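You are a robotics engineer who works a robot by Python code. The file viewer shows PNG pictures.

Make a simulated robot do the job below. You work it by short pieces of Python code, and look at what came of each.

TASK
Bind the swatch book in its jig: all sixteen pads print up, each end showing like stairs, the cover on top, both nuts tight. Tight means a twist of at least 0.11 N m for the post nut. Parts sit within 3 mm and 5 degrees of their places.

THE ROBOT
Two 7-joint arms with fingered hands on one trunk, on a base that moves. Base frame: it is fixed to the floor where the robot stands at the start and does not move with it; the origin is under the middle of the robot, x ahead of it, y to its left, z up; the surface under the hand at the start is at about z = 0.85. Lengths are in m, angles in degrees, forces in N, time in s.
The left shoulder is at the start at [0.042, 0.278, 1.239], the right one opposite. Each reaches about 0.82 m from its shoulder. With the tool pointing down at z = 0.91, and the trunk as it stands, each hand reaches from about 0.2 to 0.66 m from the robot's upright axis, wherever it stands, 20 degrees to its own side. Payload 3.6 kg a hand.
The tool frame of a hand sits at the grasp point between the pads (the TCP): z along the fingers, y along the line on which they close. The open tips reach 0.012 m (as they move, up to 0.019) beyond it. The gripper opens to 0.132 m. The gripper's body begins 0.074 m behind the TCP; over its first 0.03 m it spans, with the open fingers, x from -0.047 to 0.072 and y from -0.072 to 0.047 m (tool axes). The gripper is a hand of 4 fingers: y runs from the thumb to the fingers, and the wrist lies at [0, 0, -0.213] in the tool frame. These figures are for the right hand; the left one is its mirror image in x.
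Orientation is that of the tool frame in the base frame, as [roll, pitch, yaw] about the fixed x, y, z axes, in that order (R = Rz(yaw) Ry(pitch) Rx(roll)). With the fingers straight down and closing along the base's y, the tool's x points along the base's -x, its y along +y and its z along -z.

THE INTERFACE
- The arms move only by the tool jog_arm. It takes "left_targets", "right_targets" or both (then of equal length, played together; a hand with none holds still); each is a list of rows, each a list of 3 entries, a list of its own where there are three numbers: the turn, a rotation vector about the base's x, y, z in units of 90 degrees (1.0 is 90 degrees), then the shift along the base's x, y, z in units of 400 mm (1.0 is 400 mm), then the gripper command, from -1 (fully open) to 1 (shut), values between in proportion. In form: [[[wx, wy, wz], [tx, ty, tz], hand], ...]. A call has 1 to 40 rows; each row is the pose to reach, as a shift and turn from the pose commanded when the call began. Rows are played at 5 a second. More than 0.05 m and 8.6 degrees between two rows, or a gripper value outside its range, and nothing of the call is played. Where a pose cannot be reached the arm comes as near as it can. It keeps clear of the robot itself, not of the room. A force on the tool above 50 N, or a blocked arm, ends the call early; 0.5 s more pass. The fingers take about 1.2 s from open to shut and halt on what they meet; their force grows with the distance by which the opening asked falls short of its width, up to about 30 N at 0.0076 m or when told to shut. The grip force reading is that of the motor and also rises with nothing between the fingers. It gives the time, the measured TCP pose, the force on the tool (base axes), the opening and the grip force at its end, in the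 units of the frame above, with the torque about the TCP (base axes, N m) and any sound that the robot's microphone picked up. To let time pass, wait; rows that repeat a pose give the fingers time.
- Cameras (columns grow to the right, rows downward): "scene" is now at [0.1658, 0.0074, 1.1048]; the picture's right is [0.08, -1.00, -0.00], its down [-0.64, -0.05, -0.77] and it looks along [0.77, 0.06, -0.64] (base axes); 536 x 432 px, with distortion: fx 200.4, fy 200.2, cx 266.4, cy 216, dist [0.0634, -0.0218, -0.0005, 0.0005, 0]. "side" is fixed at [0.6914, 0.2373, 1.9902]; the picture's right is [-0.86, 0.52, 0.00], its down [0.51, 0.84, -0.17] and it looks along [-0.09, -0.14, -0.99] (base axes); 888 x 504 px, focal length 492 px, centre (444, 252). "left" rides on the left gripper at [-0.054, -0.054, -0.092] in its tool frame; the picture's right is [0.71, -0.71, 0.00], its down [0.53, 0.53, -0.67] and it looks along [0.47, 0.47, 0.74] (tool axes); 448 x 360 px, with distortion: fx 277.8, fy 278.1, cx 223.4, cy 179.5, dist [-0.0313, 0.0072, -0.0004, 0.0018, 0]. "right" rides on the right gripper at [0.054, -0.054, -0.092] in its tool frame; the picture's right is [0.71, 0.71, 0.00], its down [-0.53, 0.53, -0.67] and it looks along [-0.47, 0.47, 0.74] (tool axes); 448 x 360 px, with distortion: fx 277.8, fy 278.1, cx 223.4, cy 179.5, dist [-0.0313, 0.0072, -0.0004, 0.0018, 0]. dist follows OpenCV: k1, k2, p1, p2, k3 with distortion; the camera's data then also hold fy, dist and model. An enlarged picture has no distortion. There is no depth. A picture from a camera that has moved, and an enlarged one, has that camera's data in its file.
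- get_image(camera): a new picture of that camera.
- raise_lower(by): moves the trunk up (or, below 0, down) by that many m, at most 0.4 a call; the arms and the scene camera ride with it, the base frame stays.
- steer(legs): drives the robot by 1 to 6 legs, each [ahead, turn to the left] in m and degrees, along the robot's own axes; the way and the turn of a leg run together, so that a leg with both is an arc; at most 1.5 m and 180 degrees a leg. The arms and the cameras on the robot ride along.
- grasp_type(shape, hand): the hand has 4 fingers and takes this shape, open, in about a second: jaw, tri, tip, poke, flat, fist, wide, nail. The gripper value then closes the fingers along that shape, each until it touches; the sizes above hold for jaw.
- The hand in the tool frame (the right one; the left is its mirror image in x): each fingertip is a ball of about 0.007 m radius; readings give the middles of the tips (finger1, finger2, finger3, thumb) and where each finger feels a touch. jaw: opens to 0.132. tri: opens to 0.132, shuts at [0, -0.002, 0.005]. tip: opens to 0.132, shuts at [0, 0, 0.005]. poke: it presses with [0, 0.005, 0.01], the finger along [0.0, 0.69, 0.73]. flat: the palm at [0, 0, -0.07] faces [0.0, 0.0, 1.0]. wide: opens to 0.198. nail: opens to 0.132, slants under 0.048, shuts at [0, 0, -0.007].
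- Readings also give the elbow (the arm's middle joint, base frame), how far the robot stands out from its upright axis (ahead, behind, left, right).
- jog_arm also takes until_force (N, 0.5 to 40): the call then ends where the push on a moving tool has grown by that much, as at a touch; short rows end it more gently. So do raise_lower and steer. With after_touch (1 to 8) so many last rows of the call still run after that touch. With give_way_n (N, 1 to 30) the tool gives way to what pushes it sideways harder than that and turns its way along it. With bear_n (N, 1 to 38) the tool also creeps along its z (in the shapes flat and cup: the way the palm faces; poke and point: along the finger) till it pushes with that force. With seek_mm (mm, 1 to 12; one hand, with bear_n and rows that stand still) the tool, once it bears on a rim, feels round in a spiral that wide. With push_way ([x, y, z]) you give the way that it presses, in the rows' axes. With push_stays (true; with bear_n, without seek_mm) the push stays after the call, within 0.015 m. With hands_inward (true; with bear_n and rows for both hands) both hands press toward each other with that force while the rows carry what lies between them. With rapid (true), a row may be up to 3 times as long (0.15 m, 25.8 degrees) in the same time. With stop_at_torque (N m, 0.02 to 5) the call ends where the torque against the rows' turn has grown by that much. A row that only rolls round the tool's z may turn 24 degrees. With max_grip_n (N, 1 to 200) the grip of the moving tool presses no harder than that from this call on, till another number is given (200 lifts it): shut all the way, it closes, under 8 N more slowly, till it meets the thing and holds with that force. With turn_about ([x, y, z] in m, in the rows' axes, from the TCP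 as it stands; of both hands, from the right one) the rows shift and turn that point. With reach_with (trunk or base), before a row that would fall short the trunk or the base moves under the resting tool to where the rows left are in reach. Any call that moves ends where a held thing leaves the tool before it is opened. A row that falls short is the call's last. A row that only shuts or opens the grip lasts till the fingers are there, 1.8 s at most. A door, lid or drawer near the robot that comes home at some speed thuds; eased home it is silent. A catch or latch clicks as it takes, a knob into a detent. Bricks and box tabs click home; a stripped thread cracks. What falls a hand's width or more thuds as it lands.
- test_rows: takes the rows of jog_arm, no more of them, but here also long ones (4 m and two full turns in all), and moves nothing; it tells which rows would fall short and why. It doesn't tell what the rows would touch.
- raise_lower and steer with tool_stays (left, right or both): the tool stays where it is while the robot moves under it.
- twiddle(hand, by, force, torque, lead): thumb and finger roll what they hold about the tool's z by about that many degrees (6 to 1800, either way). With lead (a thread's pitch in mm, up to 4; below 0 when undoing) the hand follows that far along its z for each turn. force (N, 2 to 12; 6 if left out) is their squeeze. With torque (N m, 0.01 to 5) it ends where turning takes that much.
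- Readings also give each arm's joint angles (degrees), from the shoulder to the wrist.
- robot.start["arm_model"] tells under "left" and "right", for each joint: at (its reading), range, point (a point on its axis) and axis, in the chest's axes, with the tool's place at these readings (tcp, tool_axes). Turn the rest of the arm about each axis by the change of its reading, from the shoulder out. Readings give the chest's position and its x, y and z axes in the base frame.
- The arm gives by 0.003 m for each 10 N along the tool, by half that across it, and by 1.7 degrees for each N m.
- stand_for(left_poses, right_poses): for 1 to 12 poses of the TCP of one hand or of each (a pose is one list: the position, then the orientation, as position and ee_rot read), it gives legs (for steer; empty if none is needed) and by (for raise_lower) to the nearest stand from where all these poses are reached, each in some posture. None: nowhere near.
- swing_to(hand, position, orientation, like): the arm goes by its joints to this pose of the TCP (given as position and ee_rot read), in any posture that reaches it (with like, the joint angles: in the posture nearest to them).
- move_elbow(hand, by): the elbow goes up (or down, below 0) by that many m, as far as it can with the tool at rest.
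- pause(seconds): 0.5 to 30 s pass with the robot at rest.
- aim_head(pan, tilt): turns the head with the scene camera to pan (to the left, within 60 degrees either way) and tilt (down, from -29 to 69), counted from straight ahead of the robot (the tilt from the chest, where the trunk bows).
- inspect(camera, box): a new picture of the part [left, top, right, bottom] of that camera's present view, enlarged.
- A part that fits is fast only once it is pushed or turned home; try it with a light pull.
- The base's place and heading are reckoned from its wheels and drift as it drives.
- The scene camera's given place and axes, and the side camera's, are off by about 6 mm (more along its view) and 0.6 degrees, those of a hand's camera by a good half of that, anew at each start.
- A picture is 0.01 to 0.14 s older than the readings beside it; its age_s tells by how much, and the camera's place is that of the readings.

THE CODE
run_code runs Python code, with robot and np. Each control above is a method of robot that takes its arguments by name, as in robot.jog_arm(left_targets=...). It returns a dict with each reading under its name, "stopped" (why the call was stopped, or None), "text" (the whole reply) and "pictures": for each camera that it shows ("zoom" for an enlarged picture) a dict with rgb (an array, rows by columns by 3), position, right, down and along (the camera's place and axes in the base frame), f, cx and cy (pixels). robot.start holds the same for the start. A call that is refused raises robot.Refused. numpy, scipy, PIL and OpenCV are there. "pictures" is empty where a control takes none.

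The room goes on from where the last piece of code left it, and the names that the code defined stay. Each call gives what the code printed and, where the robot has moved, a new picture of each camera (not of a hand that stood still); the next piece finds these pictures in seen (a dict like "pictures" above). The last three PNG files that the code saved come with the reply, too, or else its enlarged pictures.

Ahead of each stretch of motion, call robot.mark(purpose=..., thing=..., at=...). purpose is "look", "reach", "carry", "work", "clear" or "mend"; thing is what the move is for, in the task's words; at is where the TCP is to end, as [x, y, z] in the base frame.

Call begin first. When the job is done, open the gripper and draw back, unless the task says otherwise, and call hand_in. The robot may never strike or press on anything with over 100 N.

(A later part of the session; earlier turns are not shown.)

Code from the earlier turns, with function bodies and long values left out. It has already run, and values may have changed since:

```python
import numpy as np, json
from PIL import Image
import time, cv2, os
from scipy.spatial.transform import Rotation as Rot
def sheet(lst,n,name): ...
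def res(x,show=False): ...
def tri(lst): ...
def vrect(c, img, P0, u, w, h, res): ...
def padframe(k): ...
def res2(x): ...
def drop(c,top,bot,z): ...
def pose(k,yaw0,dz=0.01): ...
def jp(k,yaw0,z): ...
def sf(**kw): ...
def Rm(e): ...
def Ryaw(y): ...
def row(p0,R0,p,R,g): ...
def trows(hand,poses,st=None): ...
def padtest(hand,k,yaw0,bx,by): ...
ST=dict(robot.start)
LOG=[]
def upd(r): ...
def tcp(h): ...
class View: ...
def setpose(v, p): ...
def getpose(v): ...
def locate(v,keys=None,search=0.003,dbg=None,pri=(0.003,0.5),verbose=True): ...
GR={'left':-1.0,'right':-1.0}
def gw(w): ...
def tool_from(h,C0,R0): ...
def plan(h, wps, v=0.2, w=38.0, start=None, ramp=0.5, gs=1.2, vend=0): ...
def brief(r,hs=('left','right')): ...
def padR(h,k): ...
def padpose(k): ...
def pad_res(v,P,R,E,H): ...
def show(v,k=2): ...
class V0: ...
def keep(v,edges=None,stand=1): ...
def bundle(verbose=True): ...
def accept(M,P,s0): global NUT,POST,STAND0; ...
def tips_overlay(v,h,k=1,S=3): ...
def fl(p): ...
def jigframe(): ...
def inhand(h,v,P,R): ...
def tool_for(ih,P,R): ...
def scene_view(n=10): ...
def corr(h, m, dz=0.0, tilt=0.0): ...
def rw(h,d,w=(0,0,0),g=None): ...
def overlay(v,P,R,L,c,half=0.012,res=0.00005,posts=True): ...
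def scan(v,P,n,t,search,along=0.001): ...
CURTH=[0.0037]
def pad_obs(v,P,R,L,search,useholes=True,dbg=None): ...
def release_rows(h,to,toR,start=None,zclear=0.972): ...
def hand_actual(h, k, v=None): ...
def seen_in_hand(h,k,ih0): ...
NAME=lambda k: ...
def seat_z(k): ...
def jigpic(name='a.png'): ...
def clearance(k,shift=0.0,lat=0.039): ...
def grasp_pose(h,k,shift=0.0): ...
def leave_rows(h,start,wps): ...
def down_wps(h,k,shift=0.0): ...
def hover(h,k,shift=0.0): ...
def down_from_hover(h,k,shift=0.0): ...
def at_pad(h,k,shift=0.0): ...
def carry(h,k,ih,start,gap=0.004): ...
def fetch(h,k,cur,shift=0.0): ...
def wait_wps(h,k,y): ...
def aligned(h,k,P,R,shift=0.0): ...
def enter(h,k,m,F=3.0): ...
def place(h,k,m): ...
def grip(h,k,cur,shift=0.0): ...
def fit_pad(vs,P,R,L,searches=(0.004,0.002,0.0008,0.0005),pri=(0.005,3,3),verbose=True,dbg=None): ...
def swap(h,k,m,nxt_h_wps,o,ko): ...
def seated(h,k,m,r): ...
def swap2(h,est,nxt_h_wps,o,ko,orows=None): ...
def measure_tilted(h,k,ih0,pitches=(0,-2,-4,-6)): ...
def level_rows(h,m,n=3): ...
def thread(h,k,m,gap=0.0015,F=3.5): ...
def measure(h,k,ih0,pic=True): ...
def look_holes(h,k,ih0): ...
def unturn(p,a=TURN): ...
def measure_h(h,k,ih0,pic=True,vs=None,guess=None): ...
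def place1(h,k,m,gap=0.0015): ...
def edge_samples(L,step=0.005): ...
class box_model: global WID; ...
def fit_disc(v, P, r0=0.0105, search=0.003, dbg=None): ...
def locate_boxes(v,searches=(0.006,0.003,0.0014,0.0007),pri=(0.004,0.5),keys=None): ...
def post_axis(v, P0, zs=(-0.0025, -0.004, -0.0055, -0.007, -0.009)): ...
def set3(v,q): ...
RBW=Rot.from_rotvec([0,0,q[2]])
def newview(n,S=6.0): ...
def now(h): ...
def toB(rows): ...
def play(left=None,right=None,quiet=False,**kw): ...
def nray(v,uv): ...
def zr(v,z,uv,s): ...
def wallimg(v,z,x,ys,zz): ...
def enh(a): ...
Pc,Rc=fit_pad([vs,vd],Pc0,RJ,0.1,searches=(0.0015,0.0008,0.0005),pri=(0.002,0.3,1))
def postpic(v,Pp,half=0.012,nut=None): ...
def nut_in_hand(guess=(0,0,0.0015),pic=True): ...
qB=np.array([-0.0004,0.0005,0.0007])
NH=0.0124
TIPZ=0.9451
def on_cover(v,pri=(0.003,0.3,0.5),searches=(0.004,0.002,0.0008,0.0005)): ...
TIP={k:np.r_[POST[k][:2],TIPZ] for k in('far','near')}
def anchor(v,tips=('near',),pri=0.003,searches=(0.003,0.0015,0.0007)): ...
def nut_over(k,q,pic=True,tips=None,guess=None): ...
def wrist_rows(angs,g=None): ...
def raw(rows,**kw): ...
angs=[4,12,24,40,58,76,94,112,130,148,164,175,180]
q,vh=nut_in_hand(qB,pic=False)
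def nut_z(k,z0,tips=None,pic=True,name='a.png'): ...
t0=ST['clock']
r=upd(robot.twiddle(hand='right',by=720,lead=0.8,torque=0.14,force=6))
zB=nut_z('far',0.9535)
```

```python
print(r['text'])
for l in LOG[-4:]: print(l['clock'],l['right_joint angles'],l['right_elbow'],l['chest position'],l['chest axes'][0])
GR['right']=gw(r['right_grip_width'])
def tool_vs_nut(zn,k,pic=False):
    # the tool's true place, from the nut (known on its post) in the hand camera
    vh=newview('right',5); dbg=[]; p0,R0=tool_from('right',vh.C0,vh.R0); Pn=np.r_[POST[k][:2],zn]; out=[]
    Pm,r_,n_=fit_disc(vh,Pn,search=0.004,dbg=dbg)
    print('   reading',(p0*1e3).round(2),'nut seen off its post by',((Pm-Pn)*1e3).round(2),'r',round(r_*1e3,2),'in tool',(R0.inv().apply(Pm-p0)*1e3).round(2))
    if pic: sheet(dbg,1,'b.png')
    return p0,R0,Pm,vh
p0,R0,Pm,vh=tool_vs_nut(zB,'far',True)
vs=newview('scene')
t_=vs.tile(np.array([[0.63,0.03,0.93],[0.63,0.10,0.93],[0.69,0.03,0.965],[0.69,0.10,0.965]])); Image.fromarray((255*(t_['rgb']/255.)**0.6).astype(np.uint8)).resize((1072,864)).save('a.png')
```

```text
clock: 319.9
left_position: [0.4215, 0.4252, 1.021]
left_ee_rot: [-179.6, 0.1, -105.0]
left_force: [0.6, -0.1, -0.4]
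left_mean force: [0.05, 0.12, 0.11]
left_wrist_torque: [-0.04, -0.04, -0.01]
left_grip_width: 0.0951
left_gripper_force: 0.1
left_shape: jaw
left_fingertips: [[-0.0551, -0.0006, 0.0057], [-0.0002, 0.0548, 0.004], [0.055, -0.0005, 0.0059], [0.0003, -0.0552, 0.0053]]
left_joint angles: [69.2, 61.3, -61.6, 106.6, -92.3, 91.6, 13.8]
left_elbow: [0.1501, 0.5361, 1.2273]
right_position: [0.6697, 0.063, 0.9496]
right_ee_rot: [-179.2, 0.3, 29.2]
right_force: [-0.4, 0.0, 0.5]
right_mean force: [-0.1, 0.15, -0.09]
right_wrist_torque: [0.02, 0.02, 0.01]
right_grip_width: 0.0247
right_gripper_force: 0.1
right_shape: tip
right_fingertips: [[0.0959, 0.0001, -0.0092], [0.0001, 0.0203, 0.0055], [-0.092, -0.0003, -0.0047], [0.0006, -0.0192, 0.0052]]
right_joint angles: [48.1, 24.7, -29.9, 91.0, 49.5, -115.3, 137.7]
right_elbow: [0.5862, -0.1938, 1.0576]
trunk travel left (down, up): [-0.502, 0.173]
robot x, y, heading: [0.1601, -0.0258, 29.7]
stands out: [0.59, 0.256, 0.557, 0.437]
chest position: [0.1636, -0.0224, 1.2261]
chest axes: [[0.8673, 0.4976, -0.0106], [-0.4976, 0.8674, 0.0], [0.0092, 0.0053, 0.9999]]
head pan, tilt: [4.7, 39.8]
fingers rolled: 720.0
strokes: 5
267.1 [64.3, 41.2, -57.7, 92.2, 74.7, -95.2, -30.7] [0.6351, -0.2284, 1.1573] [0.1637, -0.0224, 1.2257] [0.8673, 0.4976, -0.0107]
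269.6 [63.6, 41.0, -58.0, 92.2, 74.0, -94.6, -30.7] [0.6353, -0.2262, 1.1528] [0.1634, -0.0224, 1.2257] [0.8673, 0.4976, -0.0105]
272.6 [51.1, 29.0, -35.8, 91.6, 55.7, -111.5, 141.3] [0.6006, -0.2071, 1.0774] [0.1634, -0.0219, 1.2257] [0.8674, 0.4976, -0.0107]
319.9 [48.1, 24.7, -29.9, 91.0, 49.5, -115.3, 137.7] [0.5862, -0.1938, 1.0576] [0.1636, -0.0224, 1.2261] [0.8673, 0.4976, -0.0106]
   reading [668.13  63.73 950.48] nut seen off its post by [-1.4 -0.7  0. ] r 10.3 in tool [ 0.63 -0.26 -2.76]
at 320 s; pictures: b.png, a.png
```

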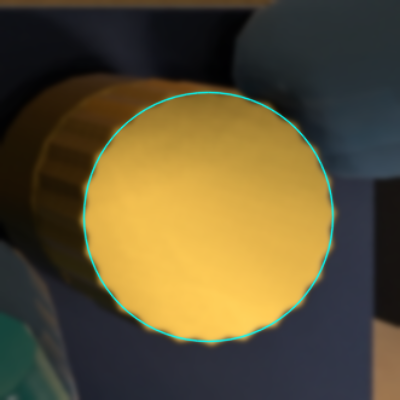

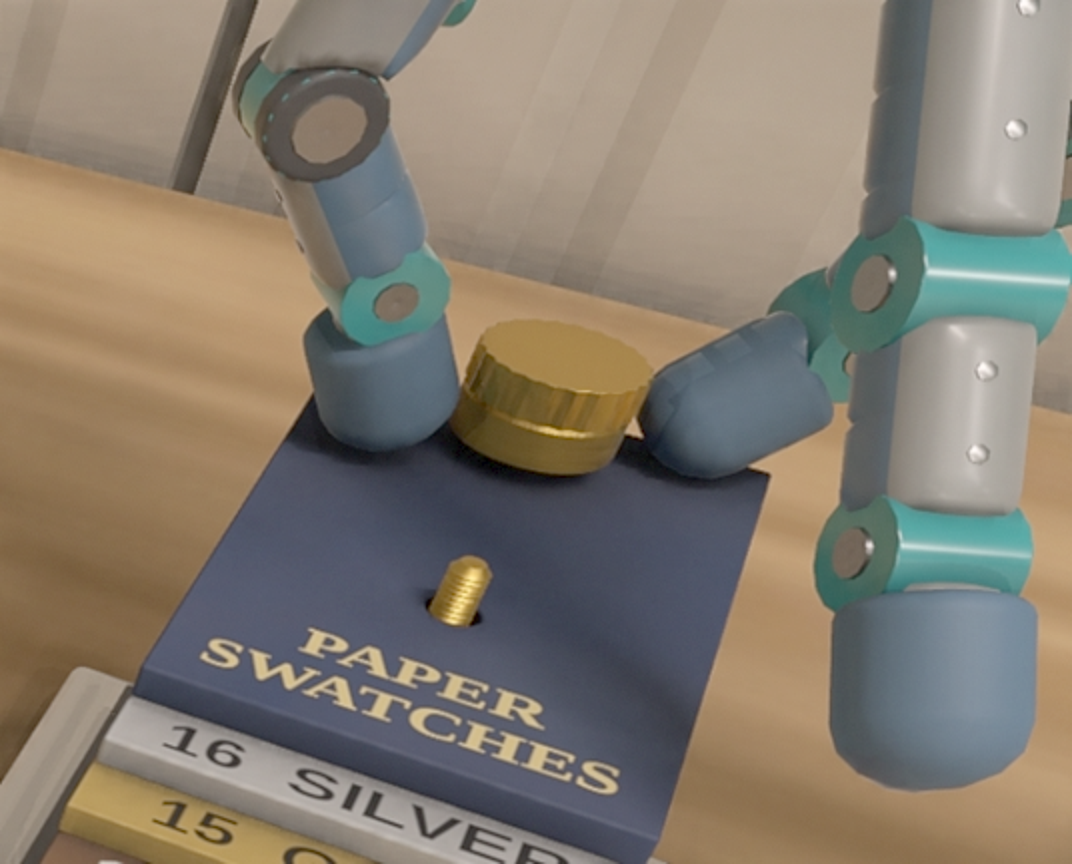

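```python
def ramp(A,top=23.0):
    # angles of the rows for a turn by A degrees, easing in and out
    s=np.sign(A); A=abs(A); n=max(2,int(np.ceil(A/top+1.2)))
    while True:
        w=np.minimum(1,np.minimum(np.arange(n)+0.7,n-np.arange(n)-0.3)/1.7); st=w/w.sum()*A
        if st.max()<=top: break
        n+=1
    return list(s*np.cumsum(st))
def yaw_now(): return (ST['right_ee_rot'][2]+3)%360-3
def back(to,shift=(0,0,0),wopen=0.030,gn=8,lift=0.0):
    z=Rm(ST['right_ee_rot']).apply([0,0,1.]); A=-(to-yaw_now()); g=gw(wopen); rows=[]
    if GR['right']>0.9: rows+=[[[0.,0.,0.],[0.,0.,0.],g]]
    sh=list(map(float,RBW.inv().apply(shift)/0.4)); up=list(map(float,np.array(sh)+[0,0,lift/0.4]))
    if np.any(shift) or lift: rows+=[[[0.,0.,0.],up,g]]
    rows+=[[list(map(float,z*a/90)),up,g] for a in ramp(A)]
    if lift: rows+=[[rows[-1][0],sh,g]]
    rows+=[[rows[-1][0],sh,1.0]]
    return rows
rows=back(335); print(len(rows),np.round(ramp(306),1)); print(robot.test_rows(right_targets=rows)['text'])
r=raw(rows,max_grip_n=8); print(r['right_joint angles'],r['right_elbow'])
p0,R0,Pm,vh=tool_vs_nut(zB,'far',True)
```

```text
16 [  9.1  31.3  53.4  75.5  97.7 119.8 141.9 164.1 186.2 208.3 230.5 252.6
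 274.7 296.9 306. ]
every row is in reach
right fingertips at the last pose, as now bent (base frame): [[0.757, 0.022, 0.959], [0.662, 0.045, 0.945], [0.587, 0.102, 0.956], [0.678, 0.08, 0.945]]
t 325.4 stopped: None [('right_touch', [None, [-0.0006, 0.0112, 0.0055], None, [0.0005, -0.0103, 0.0046]])]
  right [0.67, 0.0635, 0.9497] [179.7, 0.6, -25.3] F [-0.7, 0.3, 0.2] T [0.01, -0.02, 0.03] w 0.0163 gf 8.2
  >> ["right joints allow a turn about the tool's z of: [340.0, -10.0]"]
[69.3, 43.6, -67.5, 91.6, 80.2, -87.6, -154.6] [0.6444, -0.2249, 1.1792]
   reading [667.6   63.72 950.38] nut seen off its post by [-1.9 -1.5  0. ] r 10.3 in tool [ 0.52  0.06 -2.87]
at 325 s; pictures: scene, right, side, b.png
```

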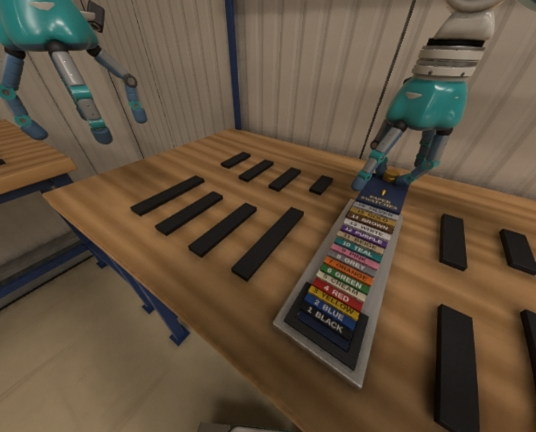

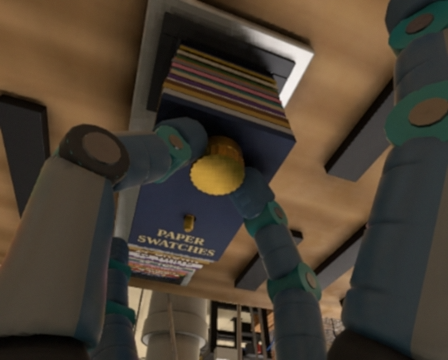

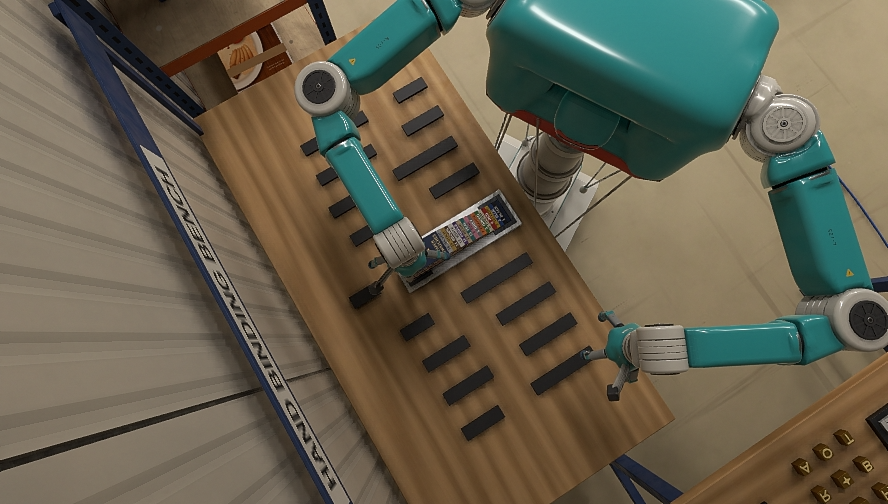

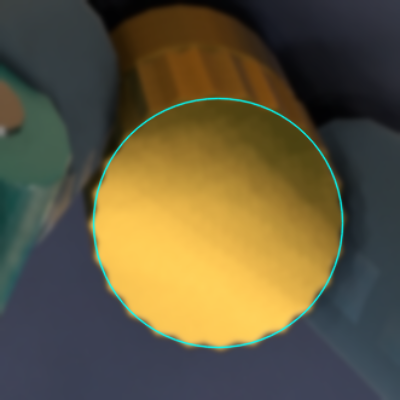

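```python
def fwd(to,tq=0.1,top=23.0):
    y0=yaw_now(); r=raw(wrist_rows(ramp(y0-to,top)),stop_at_torque=tq); return r,y0-yaw_now()
r,a=fwd(20); zB=nut_z('far',zB-a/360*0.0008,pic=False); print('turned',a)
if r['stopped'] is None:
    r=raw(back(335),max_grip_n=8)
    if r['stopped'] is None and np.abs(r['right_force']).max()<4:
        r,a=fwd(20); zB=nut_z('far',zB-a/360*0.0008); print('turned',a)
        p0,R0,Pm,vh=tool_vs_nut(zB,'far',True)
```

```text
t 328.8 stopped: None [('right_touch', [None, [0.0006, 0.0107, 0.0052], None, [0.0007, -0.0112, 0.0059]])]
  right [0.6697, 0.0631, 0.9503] [-179.4, 0.7, 20.2] F [0.3, -0.1, 0.5] T [-0.02, -0.03, 0.02] w 0.0159 gf 3.5
  >> ["right joints allow a turn about the tool's z of: [20.0, -330.0]"]
   scene camera shifted [ 0.05 -0.42  0.05] edges 57 / 64 tips [array([0.04, 0.04, 0.08])]
   nut top z 952.5 y off 0.2 gap to cover 2.8 r 10.5
turned 314.5
t 334.7 stopped: None [('right_touch', [None, [0.0001, 0.0097, 0.0046], None, [-0.0004, -0.0117, 0.0049]])]
  right [0.6696, 0.063, 0.9521] [179.5, 0.7, -25.3] F [-1.0, -1.5, -0.2] T [0.02, 0.01, 0.01] w 0.0194 gf 8.8
  >> ["right joints allow a turn about the tool's z of: [340.0, -10.0]"]
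t 338.4 stopped: stopped in row 15 (right hand): the torque grew by the amount asked; the commanded pose is now the measured one [('right_touch', [None, [-0.0011, 0.0074, 0.0033], None, [-0.0013, -0.0102, 0.004]])]
  right [0.6777, 0.0614, 0.9528] [-179.6, 0.2, 24.0] F [4.1, 1.3, 0.3] T [0.06, -0.02, 0.0] w 0.0166 gf 7.6
  >> ["right joints allow a turn about the tool's z of: [30.0, -320.0]", 'stopped in row 15 (right hand): the torque grew by the amount asked; the commanded pose is now the measured one']
   scene camera shifted [-7.24  1.73  4.62] edges 11 / 22 tips [array([-0.02, -0.01, -0.04])]
   nut top z 953.82 y off -2.05 gap to cover 4.12 r 10.6
turned 310.7
   reading [675.32  63.97 953.45] nut seen off its post by [-2.5 -3.2  0. ] r 10.2 in tool [-8.07 -1.19 -0.32]
at 338 s; pictures: scene, right, side, a.png, b.png
```

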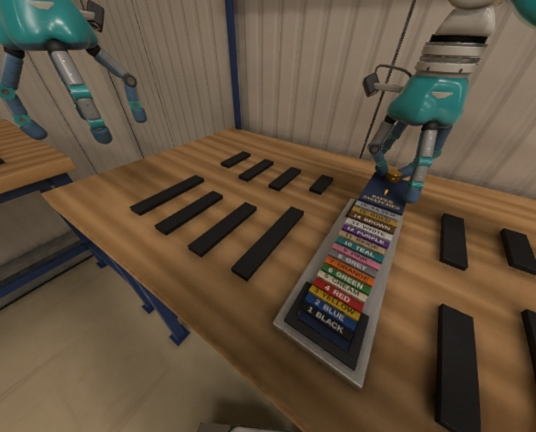

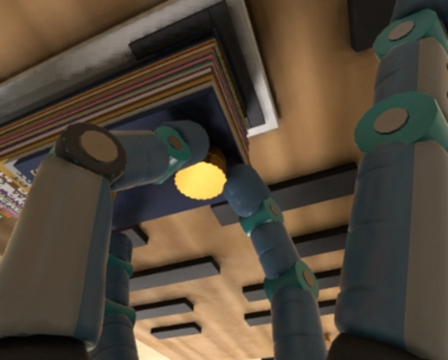

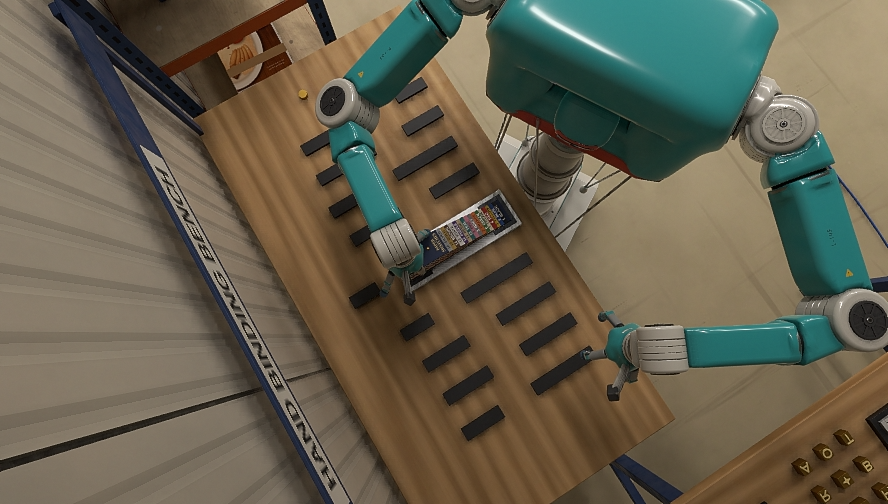

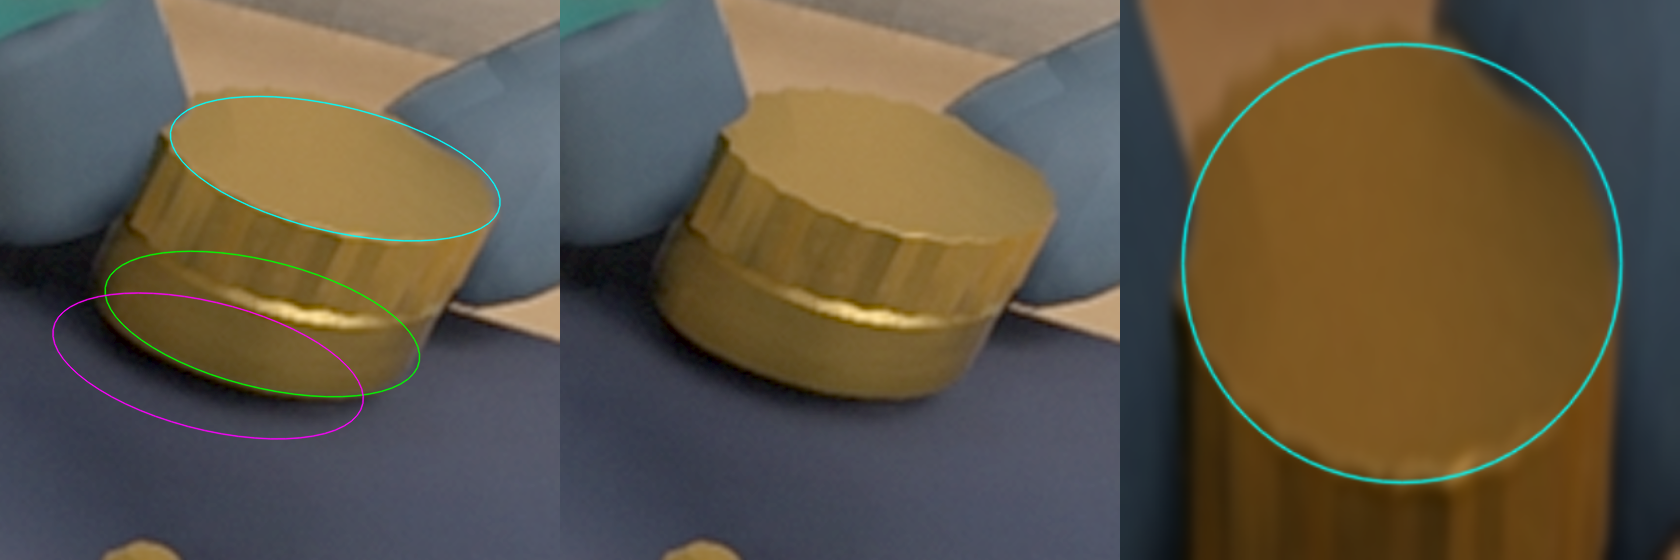

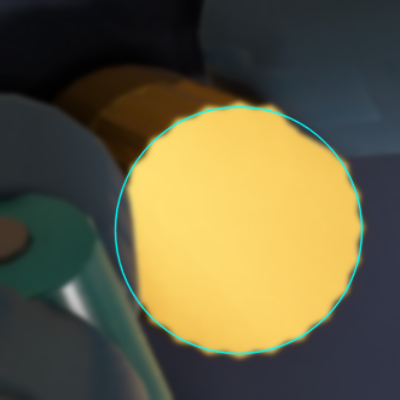

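```python
for l in LOG[-5:]: print(l['clock'],l['right_joint angles'],l['right_elbow'],l['chest position'],l['chest axes'][0],l['right_position'])
vs=newview('scene'); vd=newview('side')
print(vs.C0)
CURTH[0]=0.0047; Px,Rx=fit_pad([vs,vd],Pc,Rc,0.1,searches=(0.003,0.0015,0.0008,0.0005),pri=(0.002,0.3,1))
print(post_axis(vs,POST['near'],zs=(-0.002,-0.003,-0.004,-0.005)))
jigpic('a.png')
im=overlay(vd,Pc,Rc,0.1,[-0.12,0,-0.03],half=0.17); Image.fromarray(im).resize((1120,1120)).save('b.png')
```

```text
319.9 [48.1, 24.7, -29.9, 91.0, 49.5, -115.3, 137.7] [0.5862, -0.1938, 1.0576] [0.1636, -0.0224, 1.2261] [0.8673, 0.4976, -0.0106] [0.6697, 0.063, 0.9496]
325.4 [69.3, 43.6, -67.5, 91.6, 80.2, -87.6, -154.6] [0.6444, -0.2249, 1.1792] [0.1639, -0.0223, 1.2261] [0.8673, 0.4976, -0.0109] [0.67, 0.0635, 0.9497]
328.8 [56.0, 35.0, -45.7, 91.2, 65.2, -103.4, 154.7] [0.6192, -0.2201, 1.1086] [0.1635, -0.0209, 1.2272] [0.8673, 0.4976, -0.0106] [0.6697, 0.0631, 0.9503]
334.7 [70.6, 43.9, -69.0, 91.3, 81.6, -86.8, -154.6] [0.6434, -0.2253, 1.1872] [0.1633, -0.0216, 1.2249] [0.8673, 0.4976, -0.0106] [0.6696, 0.063, 0.9521]
338.4 [57.0, 35.8, -46.5, 90.4, 65.7, -102.7, 150.4] [0.6249, -0.2174, 1.113] [0.1647, -0.0221, 1.2237] [0.8673, 0.4976, -0.0116] [0.6777, 0.0614, 0.9528]
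[0.3005971  0.0664264  1.10659272]
   scene edges 43 / 48 holes 0 / 0 med 0.62
   side edges 42 / 44 holes 0 / 0 med 0.24
   pad [669.93  63.62 938.2 ] rpy [ 2.59 -0.13  1.68] sd [0.09 0.08 0.07] [0.15 0.05 0.09]
[-0.84  1.48]
at 338 s; pictures: a.png, b.png
```

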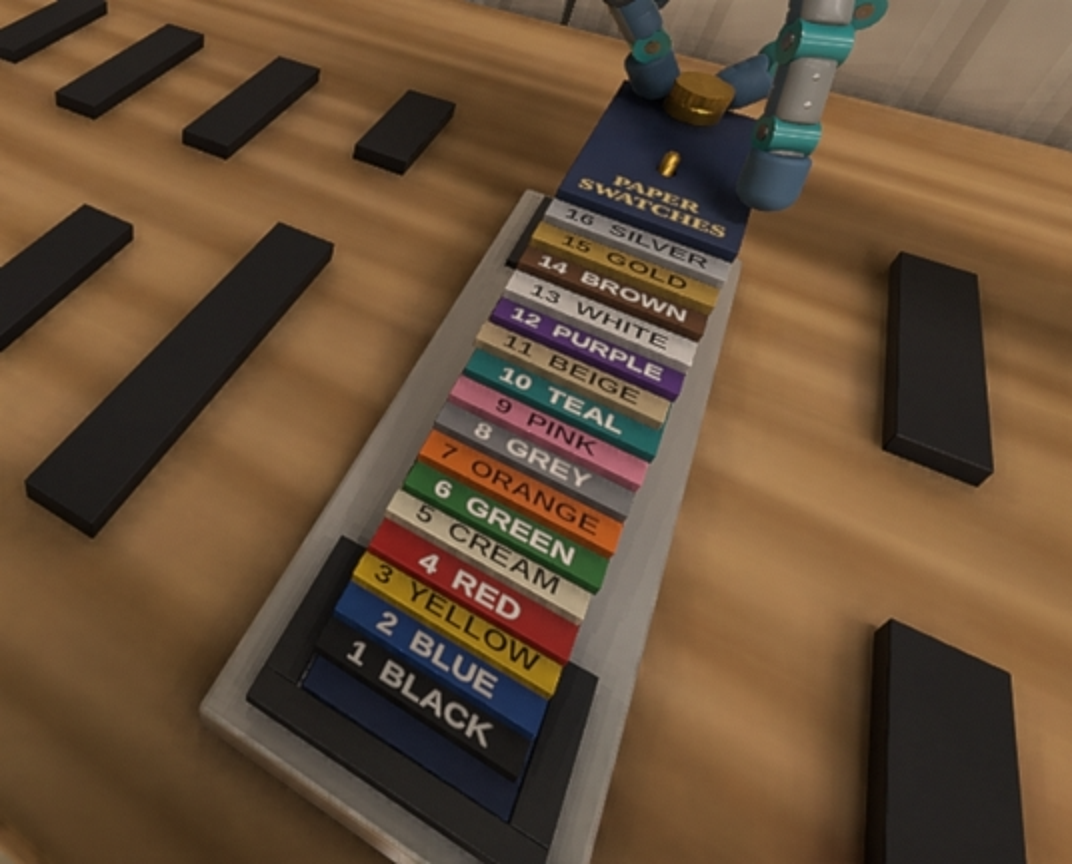

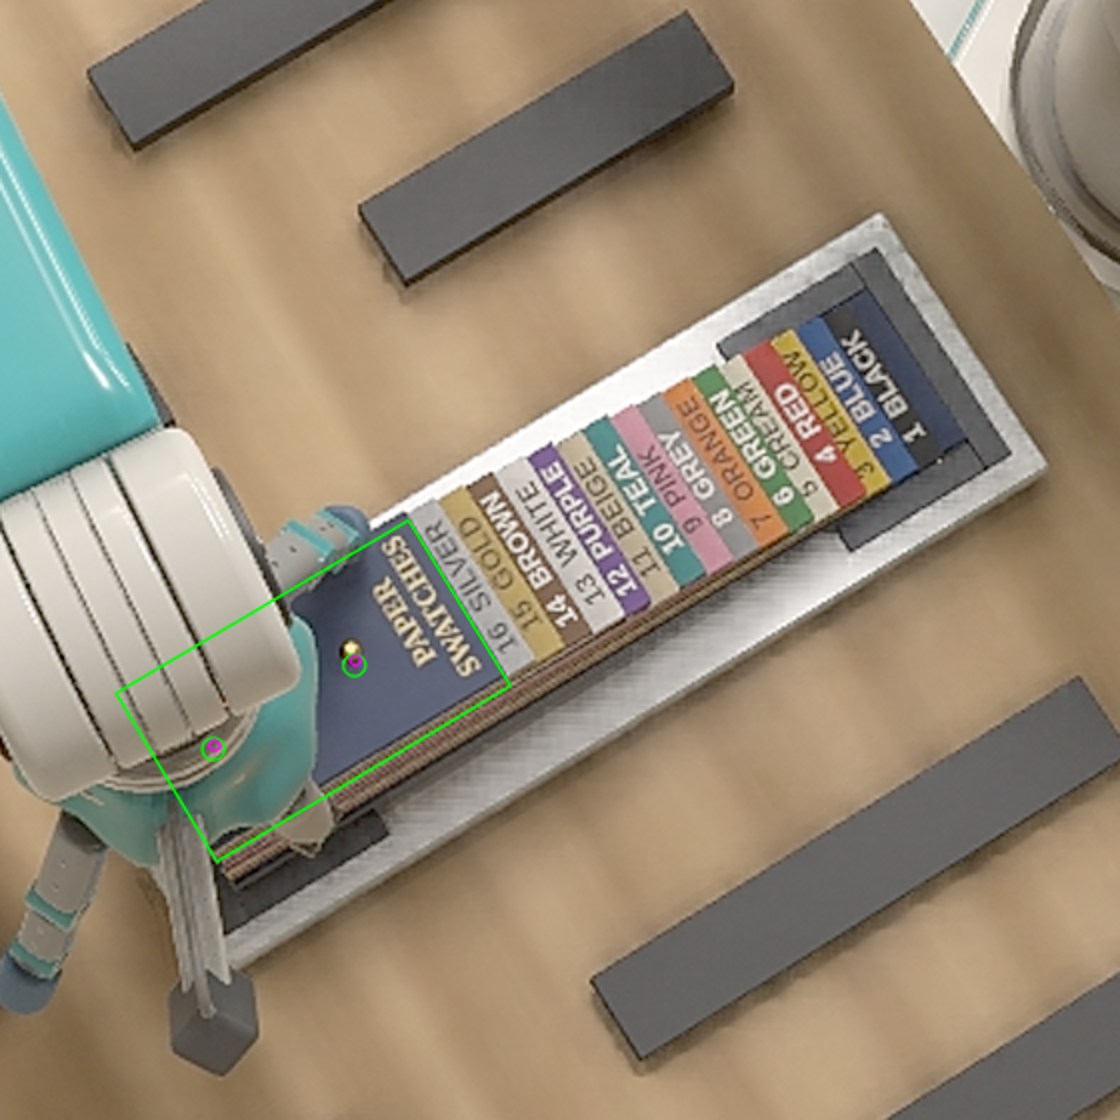

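```python
robot.mark(purpose='mend',thing='first post nut',at=[0.6697,0.063,0.9505])
d=np.array([0.6697-0.6777,0.0630-0.0614,0.9505-0.9528])
rows=[[[0.,0.,0.],list(map(float,d*f/0.4)),gw(w)] for f,w in((0,0.020),(0,0.024),(0.15,0.030),(0.5,0.034),(0.85,0.034),(1,0.034),(1,0.034))]
r=raw(rows)
vs=newview('scene'); vd=newview('side')
CURTH[0]=0.0047; Px,Rx=fit_pad([vs,vd],Pc,Rc,0.1,searches=(0.003,0.0015,0.0008,0.0005),pri=(0.002,0.3,1))
print(post_axis(vs,POST['near'],zs=(-0.002,-0.003,-0.004,-0.005)))
jigpic('a.png')
im=overlay(vd,Pc,Rc,0.1,[-0.12,0,-0.03],half=0.17); Image.fromarray(im).resize((1120,1120)).save('b.png')
```

```text
t 341.8 stopped: None []
  right [0.6672, 0.0636, 0.9487] [-179.6, 0.3, 24.3] F [0.6, 0.5, -0.1] T [0.0, 0.02, 0.01] w 0.0339 gf 0.0
  >> ["right joints allow a turn about the tool's z of: [20.0, -330.0]"]
   scene edges 69 / 72 holes 0 / 0 med 0.38
   side edges 50 / 50 holes 0 / 0 med 0.17
   pad [669.9   63.91 937.17] rpy [ 0.09  0.06 -0.05] sd [0.05 0.04 0.07] [0.16 0.05 0.05]
[-0.47 -0.11]
at 342 s; pictures: scene, right, side, a.png, b.png
```

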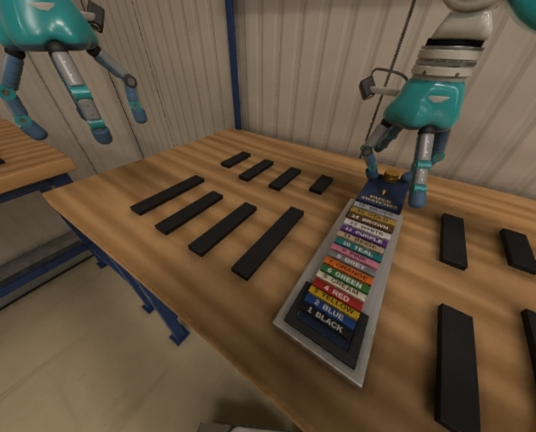

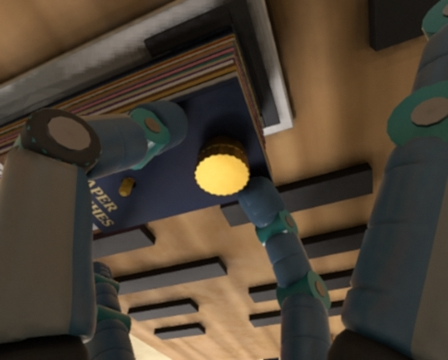

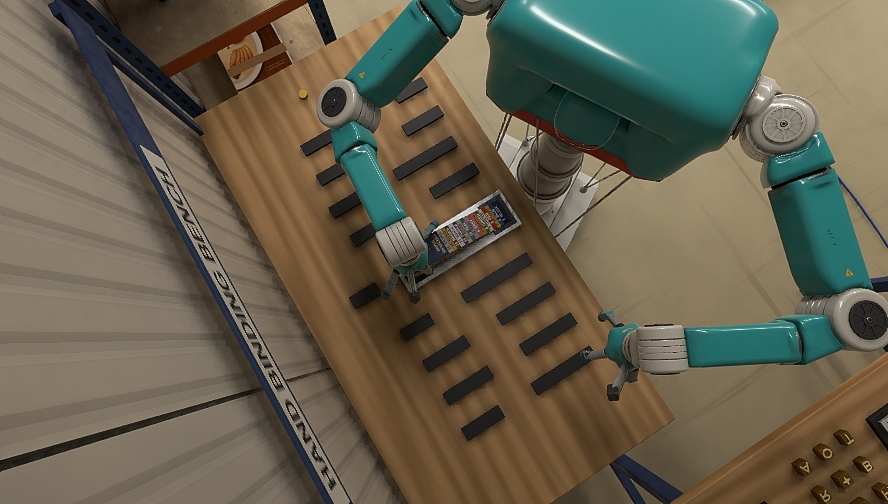

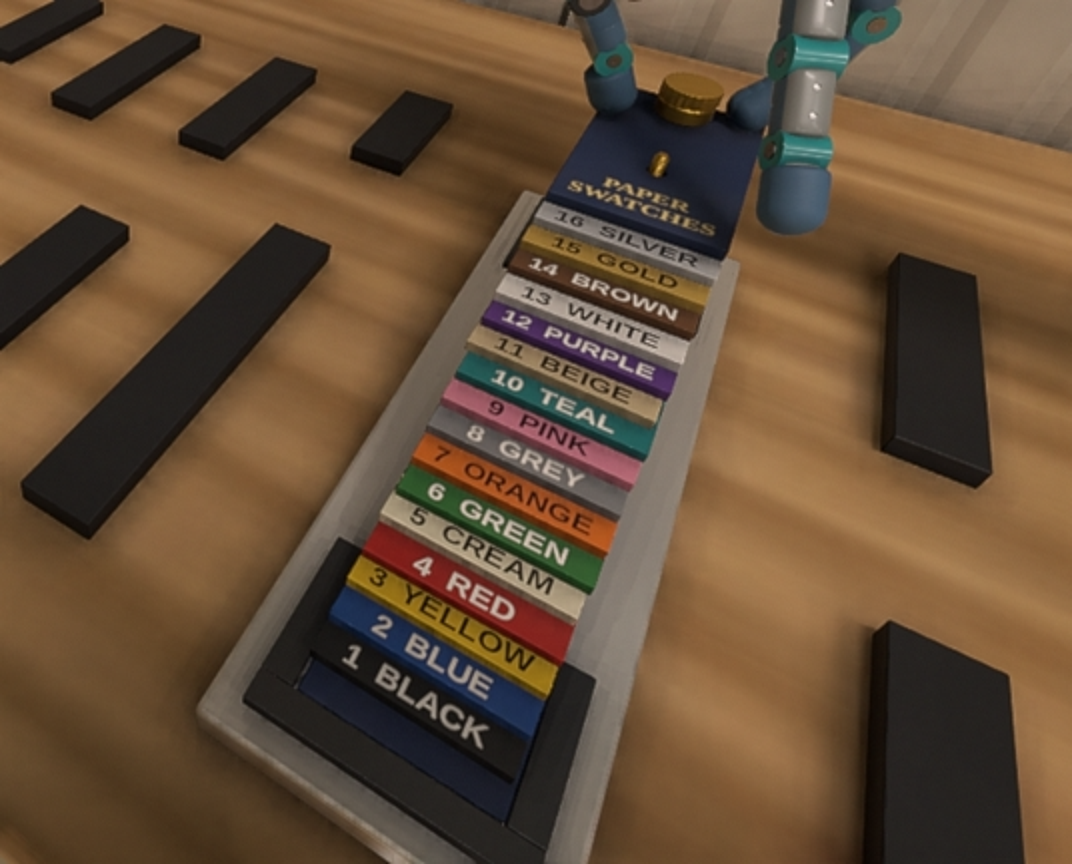

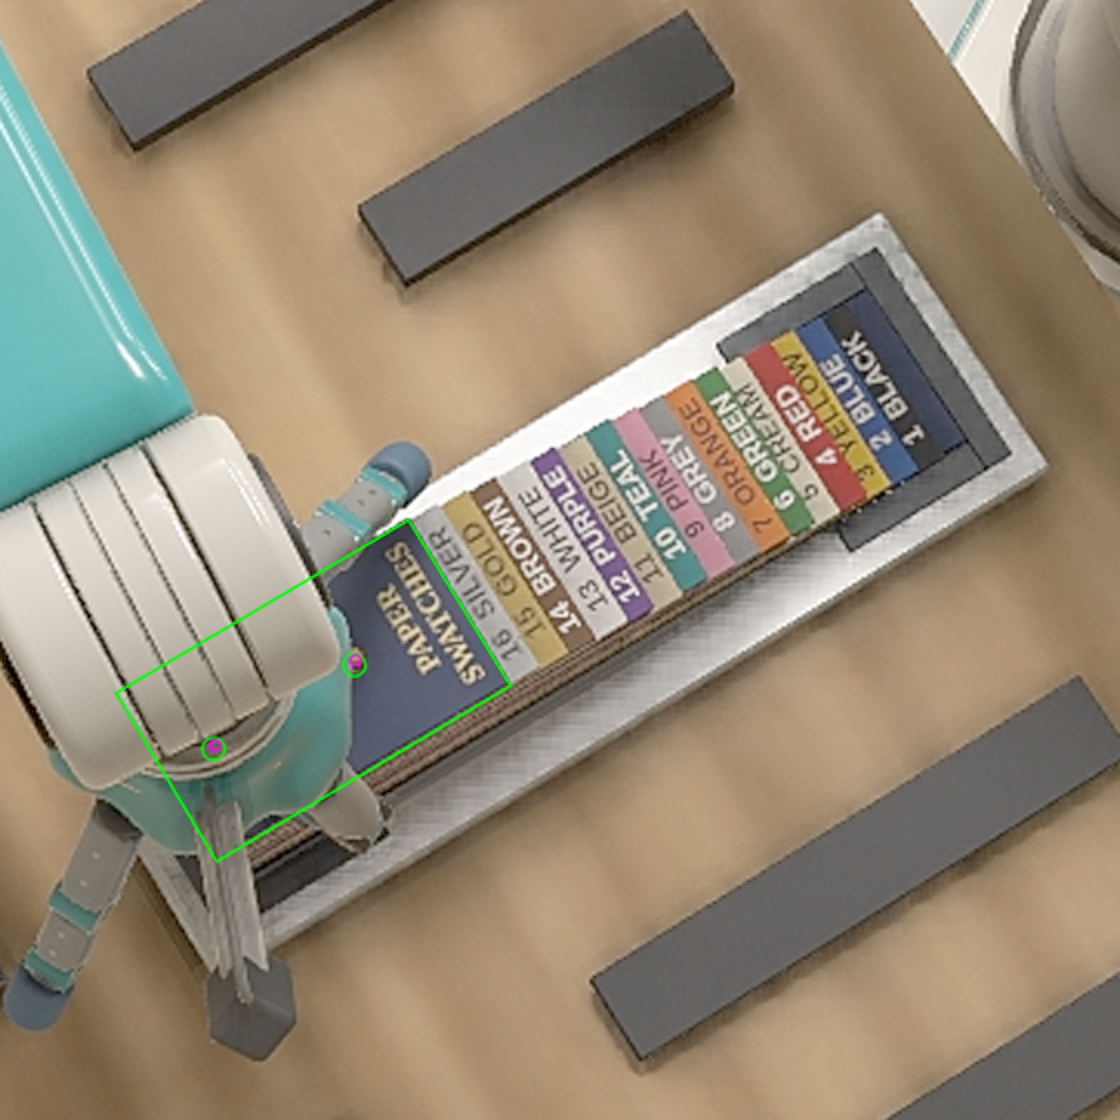

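```python
POST0={k:POST[k].copy() for k in POST}; Pc0_,Rc0_=Pc.copy(),Rc.copy()
def rebook(free=('near',)):
    global Pc,Rc
    vs=newview('scene'); vd=newview('side'); CURTH[0]=0.0047
    Px,Rx=fit_pad([vs,vd],Pc,Rc,0.1,searches=(0.002,0.0012,0.0008,0.0005),pri=(0.002,0.1,1))
    sh=Px-Pc; sh[2]=0; Pc=np.r_[Px[:2],Pc[2]]; Rc=Rot.from_euler('z',Rot.from_matrix(Rx).as_euler('xyz')[2]).as_matrix()
    for k in('far','near'): POST[k]=POST[k]+sh
    for k in free:
        Pw,r_,n_=fit_disc(vd,np.r_[POST[k][:2],TIPZ],r0=0.0015,search=0.0015); print('   side sees tip',k,'off',((Pw-POST[k])[:2]*1e3).round(2),'scene flanks',post_axis(vs,POST[k],zs=(-0.002,-0.003,-0.004,-0.005)))
    for k in('far','near'): TIP[k]=np.r_[POST[k][:2],TIPZ]
    print('   book shift',(sh*1e3).round(2))
rebook()
zB=nut_z('far',0.9518,name='b.png')
Pn=nut_over('far',np.array([0.001,0.001,-0.002]),guess=np.r_[POST['far'][:2],zB])
vh=newview('right',5); p0,R0=tool_from('right',vh.C0,vh.R0); C_=vh.C.copy(); anchor(vh); pt=p0+vh.C-C_
print('true TCP',(pt*1e3).round(2),'nut in tool',(R0.inv().apply(Pn-pt)*1e3).round(2),'world',((Pn-pt)*1e3).round(2))
```

```text
scene edges 66 / 67 holes 0 / 0 med 0.21
   side edges 53 / 53 holes 0 / 0 med 0.18
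   pad [669.9   63.93 937.24] rpy [-0.09 -0.02 -0.04] sd [0.05 0.04 0.06] [0.08 0.04 0.04]
   side sees tip near off [0. 0.] scene flanks [ 0.06 -0.13]
   book shift [-0.77 -0.52  0.  ]
   scene camera shifted [-0.11  0.01  0.19] edges 62 / 64 tips [array([ 0.  , -0.04,  0.  ])]
   nut top z 952.1 y off 0.1 gap to cover 2.39 r 10.6
   scene camera shifted [-0.09  0.01  0.18] edges 64 / 68 tips [array([-0.  , -0.03, -0.  ])]
   right camera shifted [1.3  1.52 0.88] edges 23 / 23 tips [array([-0.01, -0.  ,  0.01])]
   by hand cam alone [668.52  64.95 951.83]
   res mm [array([0., 0.]), array([0., 0.])] r [np.float64(10.6), np.float64(10.4)]
   nut top [669.21  64.53 952.13] off post [0.01 0.11] bottom over tip -5.37 over cover 2.43
   right camera shifted [1.33 1.56 0.92] edges 23 / 24 tips [array([-0.01, -0.  ,  0.01])]
true TCP [667.21  65.49 949.88] nut in tool [ 1.41  1.69 -2.27] world [ 2.   -0.95  2.25]
at 342 s; pictures: b.png, a.png
```

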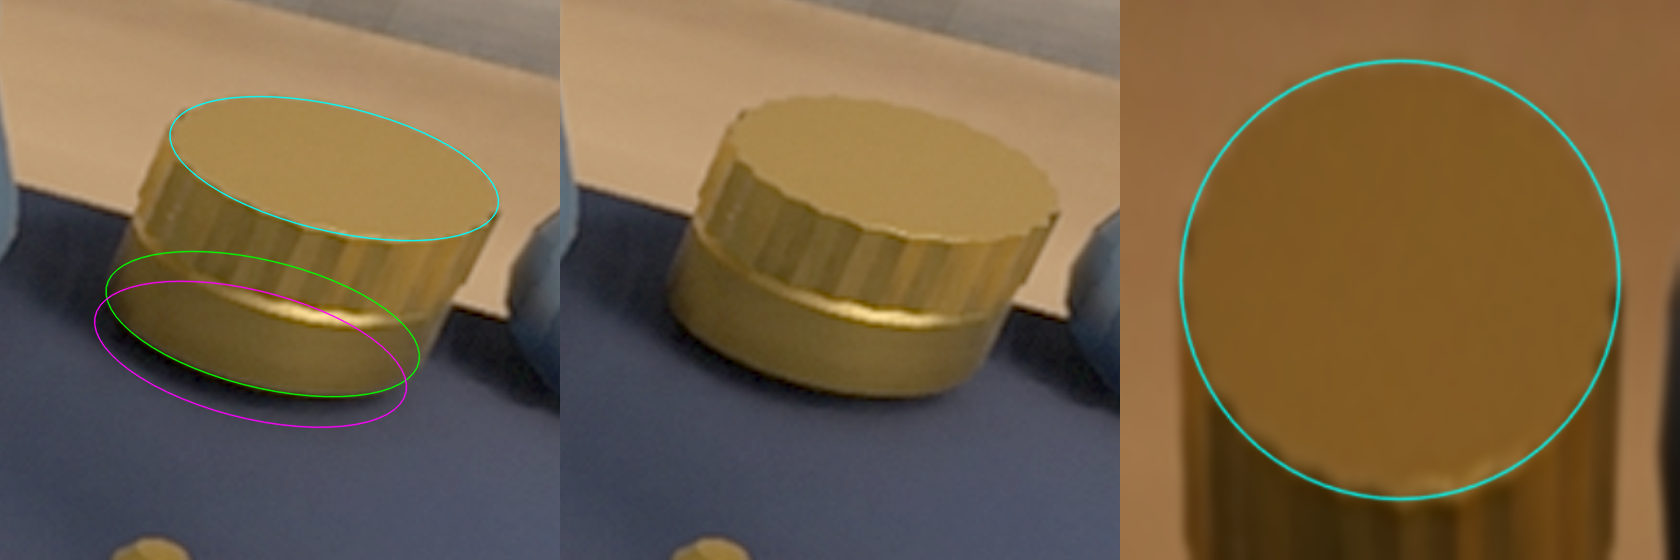

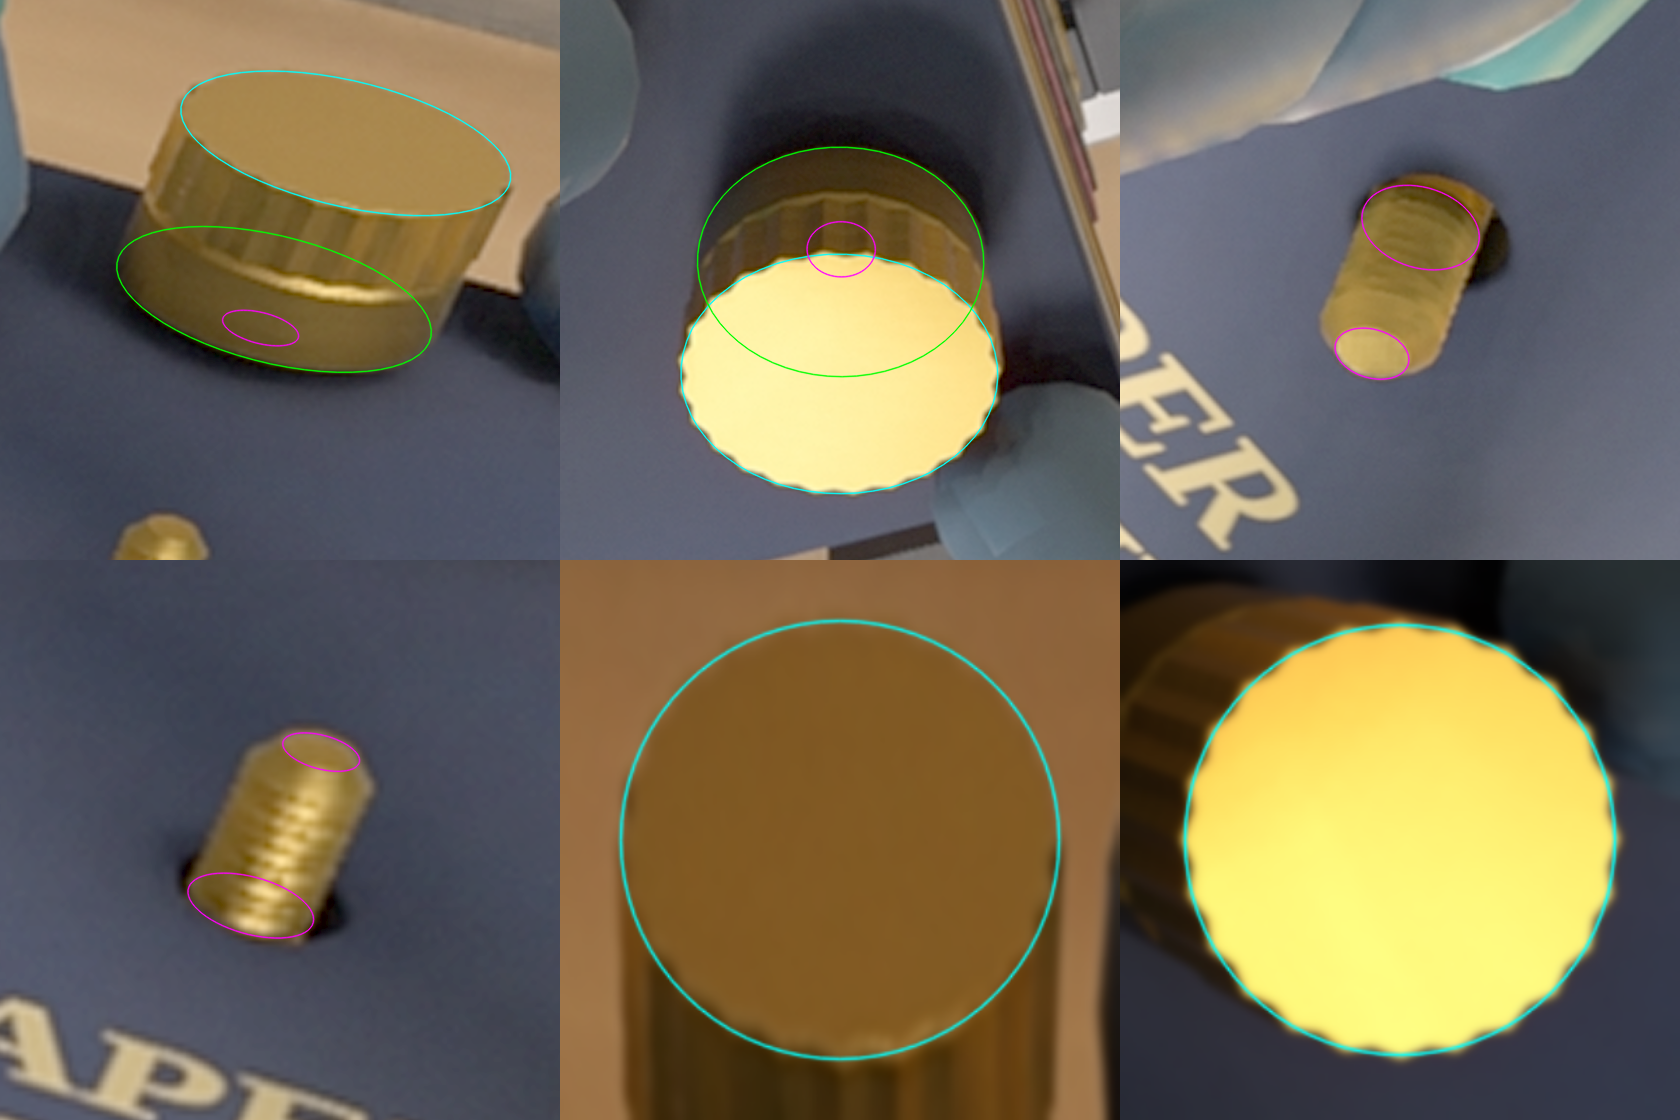

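```python
def windback(to,shift=(0,0,0),wopen=0.034,top=18.0,lift=0.0):
    z=Rm(ST['right_ee_rot']).apply([0,0,1.]); A=-(to-yaw_now()); g=gw(wopen); rows=[]
    if GR['right']>g+0.02: rows+=[[[0.,0.,0.],[0.,0.,0.],g]]
    sh=list(map(float,RBW.inv().apply(shift)/0.4)); up=list(map(float,np.array(sh)+[0,0,lift/0.4]))
    if np.any(shift) or lift: rows+=[[[0.,0.,0.],up,g]]
    rows+=[[list(map(float,z*a/90)),up,g] for a in ramp(A,top)]
    if lift: rows+=[[rows[-1][0],sh,g]]
    return rows
def where(k,zn,tips=None,pic=False):
    # nut's top in the tool frame: direction from the hand camera, depth from the height over the cover
    ko='near' if k=='far' else 'far'; tips=(ko,) if tips is None else tips
    vh=newview('right',5); p0,R0=tool_from('right',vh.C0,vh.R0); C_=vh.C.copy()
    Pn=np.r_[POST[k][:2],zn]; vh.C=vh.C+RB_
    dbg=[]; Pm,r_,n_=fit_disc(vh,Pn,search=0.003,dbg=dbg); vh.C=vh.C+(Pn-Pm); v1=vh.C.copy()
    anchor(vh,tips,0.002,(0.0015,0.0007)); Pm,r_,n_=fit_disc(vh,Pn,search=0.002,dbg=dbg); pt=p0+vh.C-C_
    print('   reading bias',((pt-p0)*1e3).round(2),'nut - post',((Pm-Pn)*1e3).round(2)[:2],'r',round(r_*1e3,1),'nut in tool',(R0.inv().apply(Pm-pt)*1e3).round(2),'world',((Pm-pt)*1e3).round(2),'TCP z',round(pt[2]*1e3,2))
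    if pic: sheet(dbg,2,'b.png')
    return Pm-pt,R0
RB_=np.array([0.0013,0.0012,0.001])
robot.mark(purpose='work',thing='first post nut',at=[0.6692,0.063,0.951])
r=raw(windback(270,(0.0020,-0.0008,0.0016))); print(r['right_joint angles'],r['right_elbow'])
zB=nut_z('far',zB)
e,R0=where('far',zB,pic=True)
```

```text
t 345.5 stopped: None []
  right [0.6695, 0.0635, 0.9515] [179.6, 0.1, -89.9] F [-0.1, -0.1, -0.2] T [0.01, -0.01, -0.01] w 0.0339 gf 0.1
  >> ["right joints allow a turn about the tool's z of: [270.0, -80.0]"]
[69.1, 43.6, -66.9, 92.0, 79.8, -88.1, -89.8] [0.6446, -0.2267, 1.1811]
   scene camera shifted [-0.13 -0.    0.14] edges 72 / 72 tips [array([ 0.05, -0.03,  0.09])]
   nut top z 951.63 y off 0.1 gap to cover 1.92 r 10.9
   right camera shifted [-11.16   7.33  -9.42] edges 31 / 31 tips [array([-0.03,  0.43,  0.26])]
   reading bias [-7.86  5.53 -8.42] nut - post [ 1.1 -1.6] r 10.9 nut in tool [  7.74 -10.8   -7.02] world [10.89 -7.7   6.92] TCP z 944.7
at 345 s; pictures: scene, right, side, a.png, b.png
```

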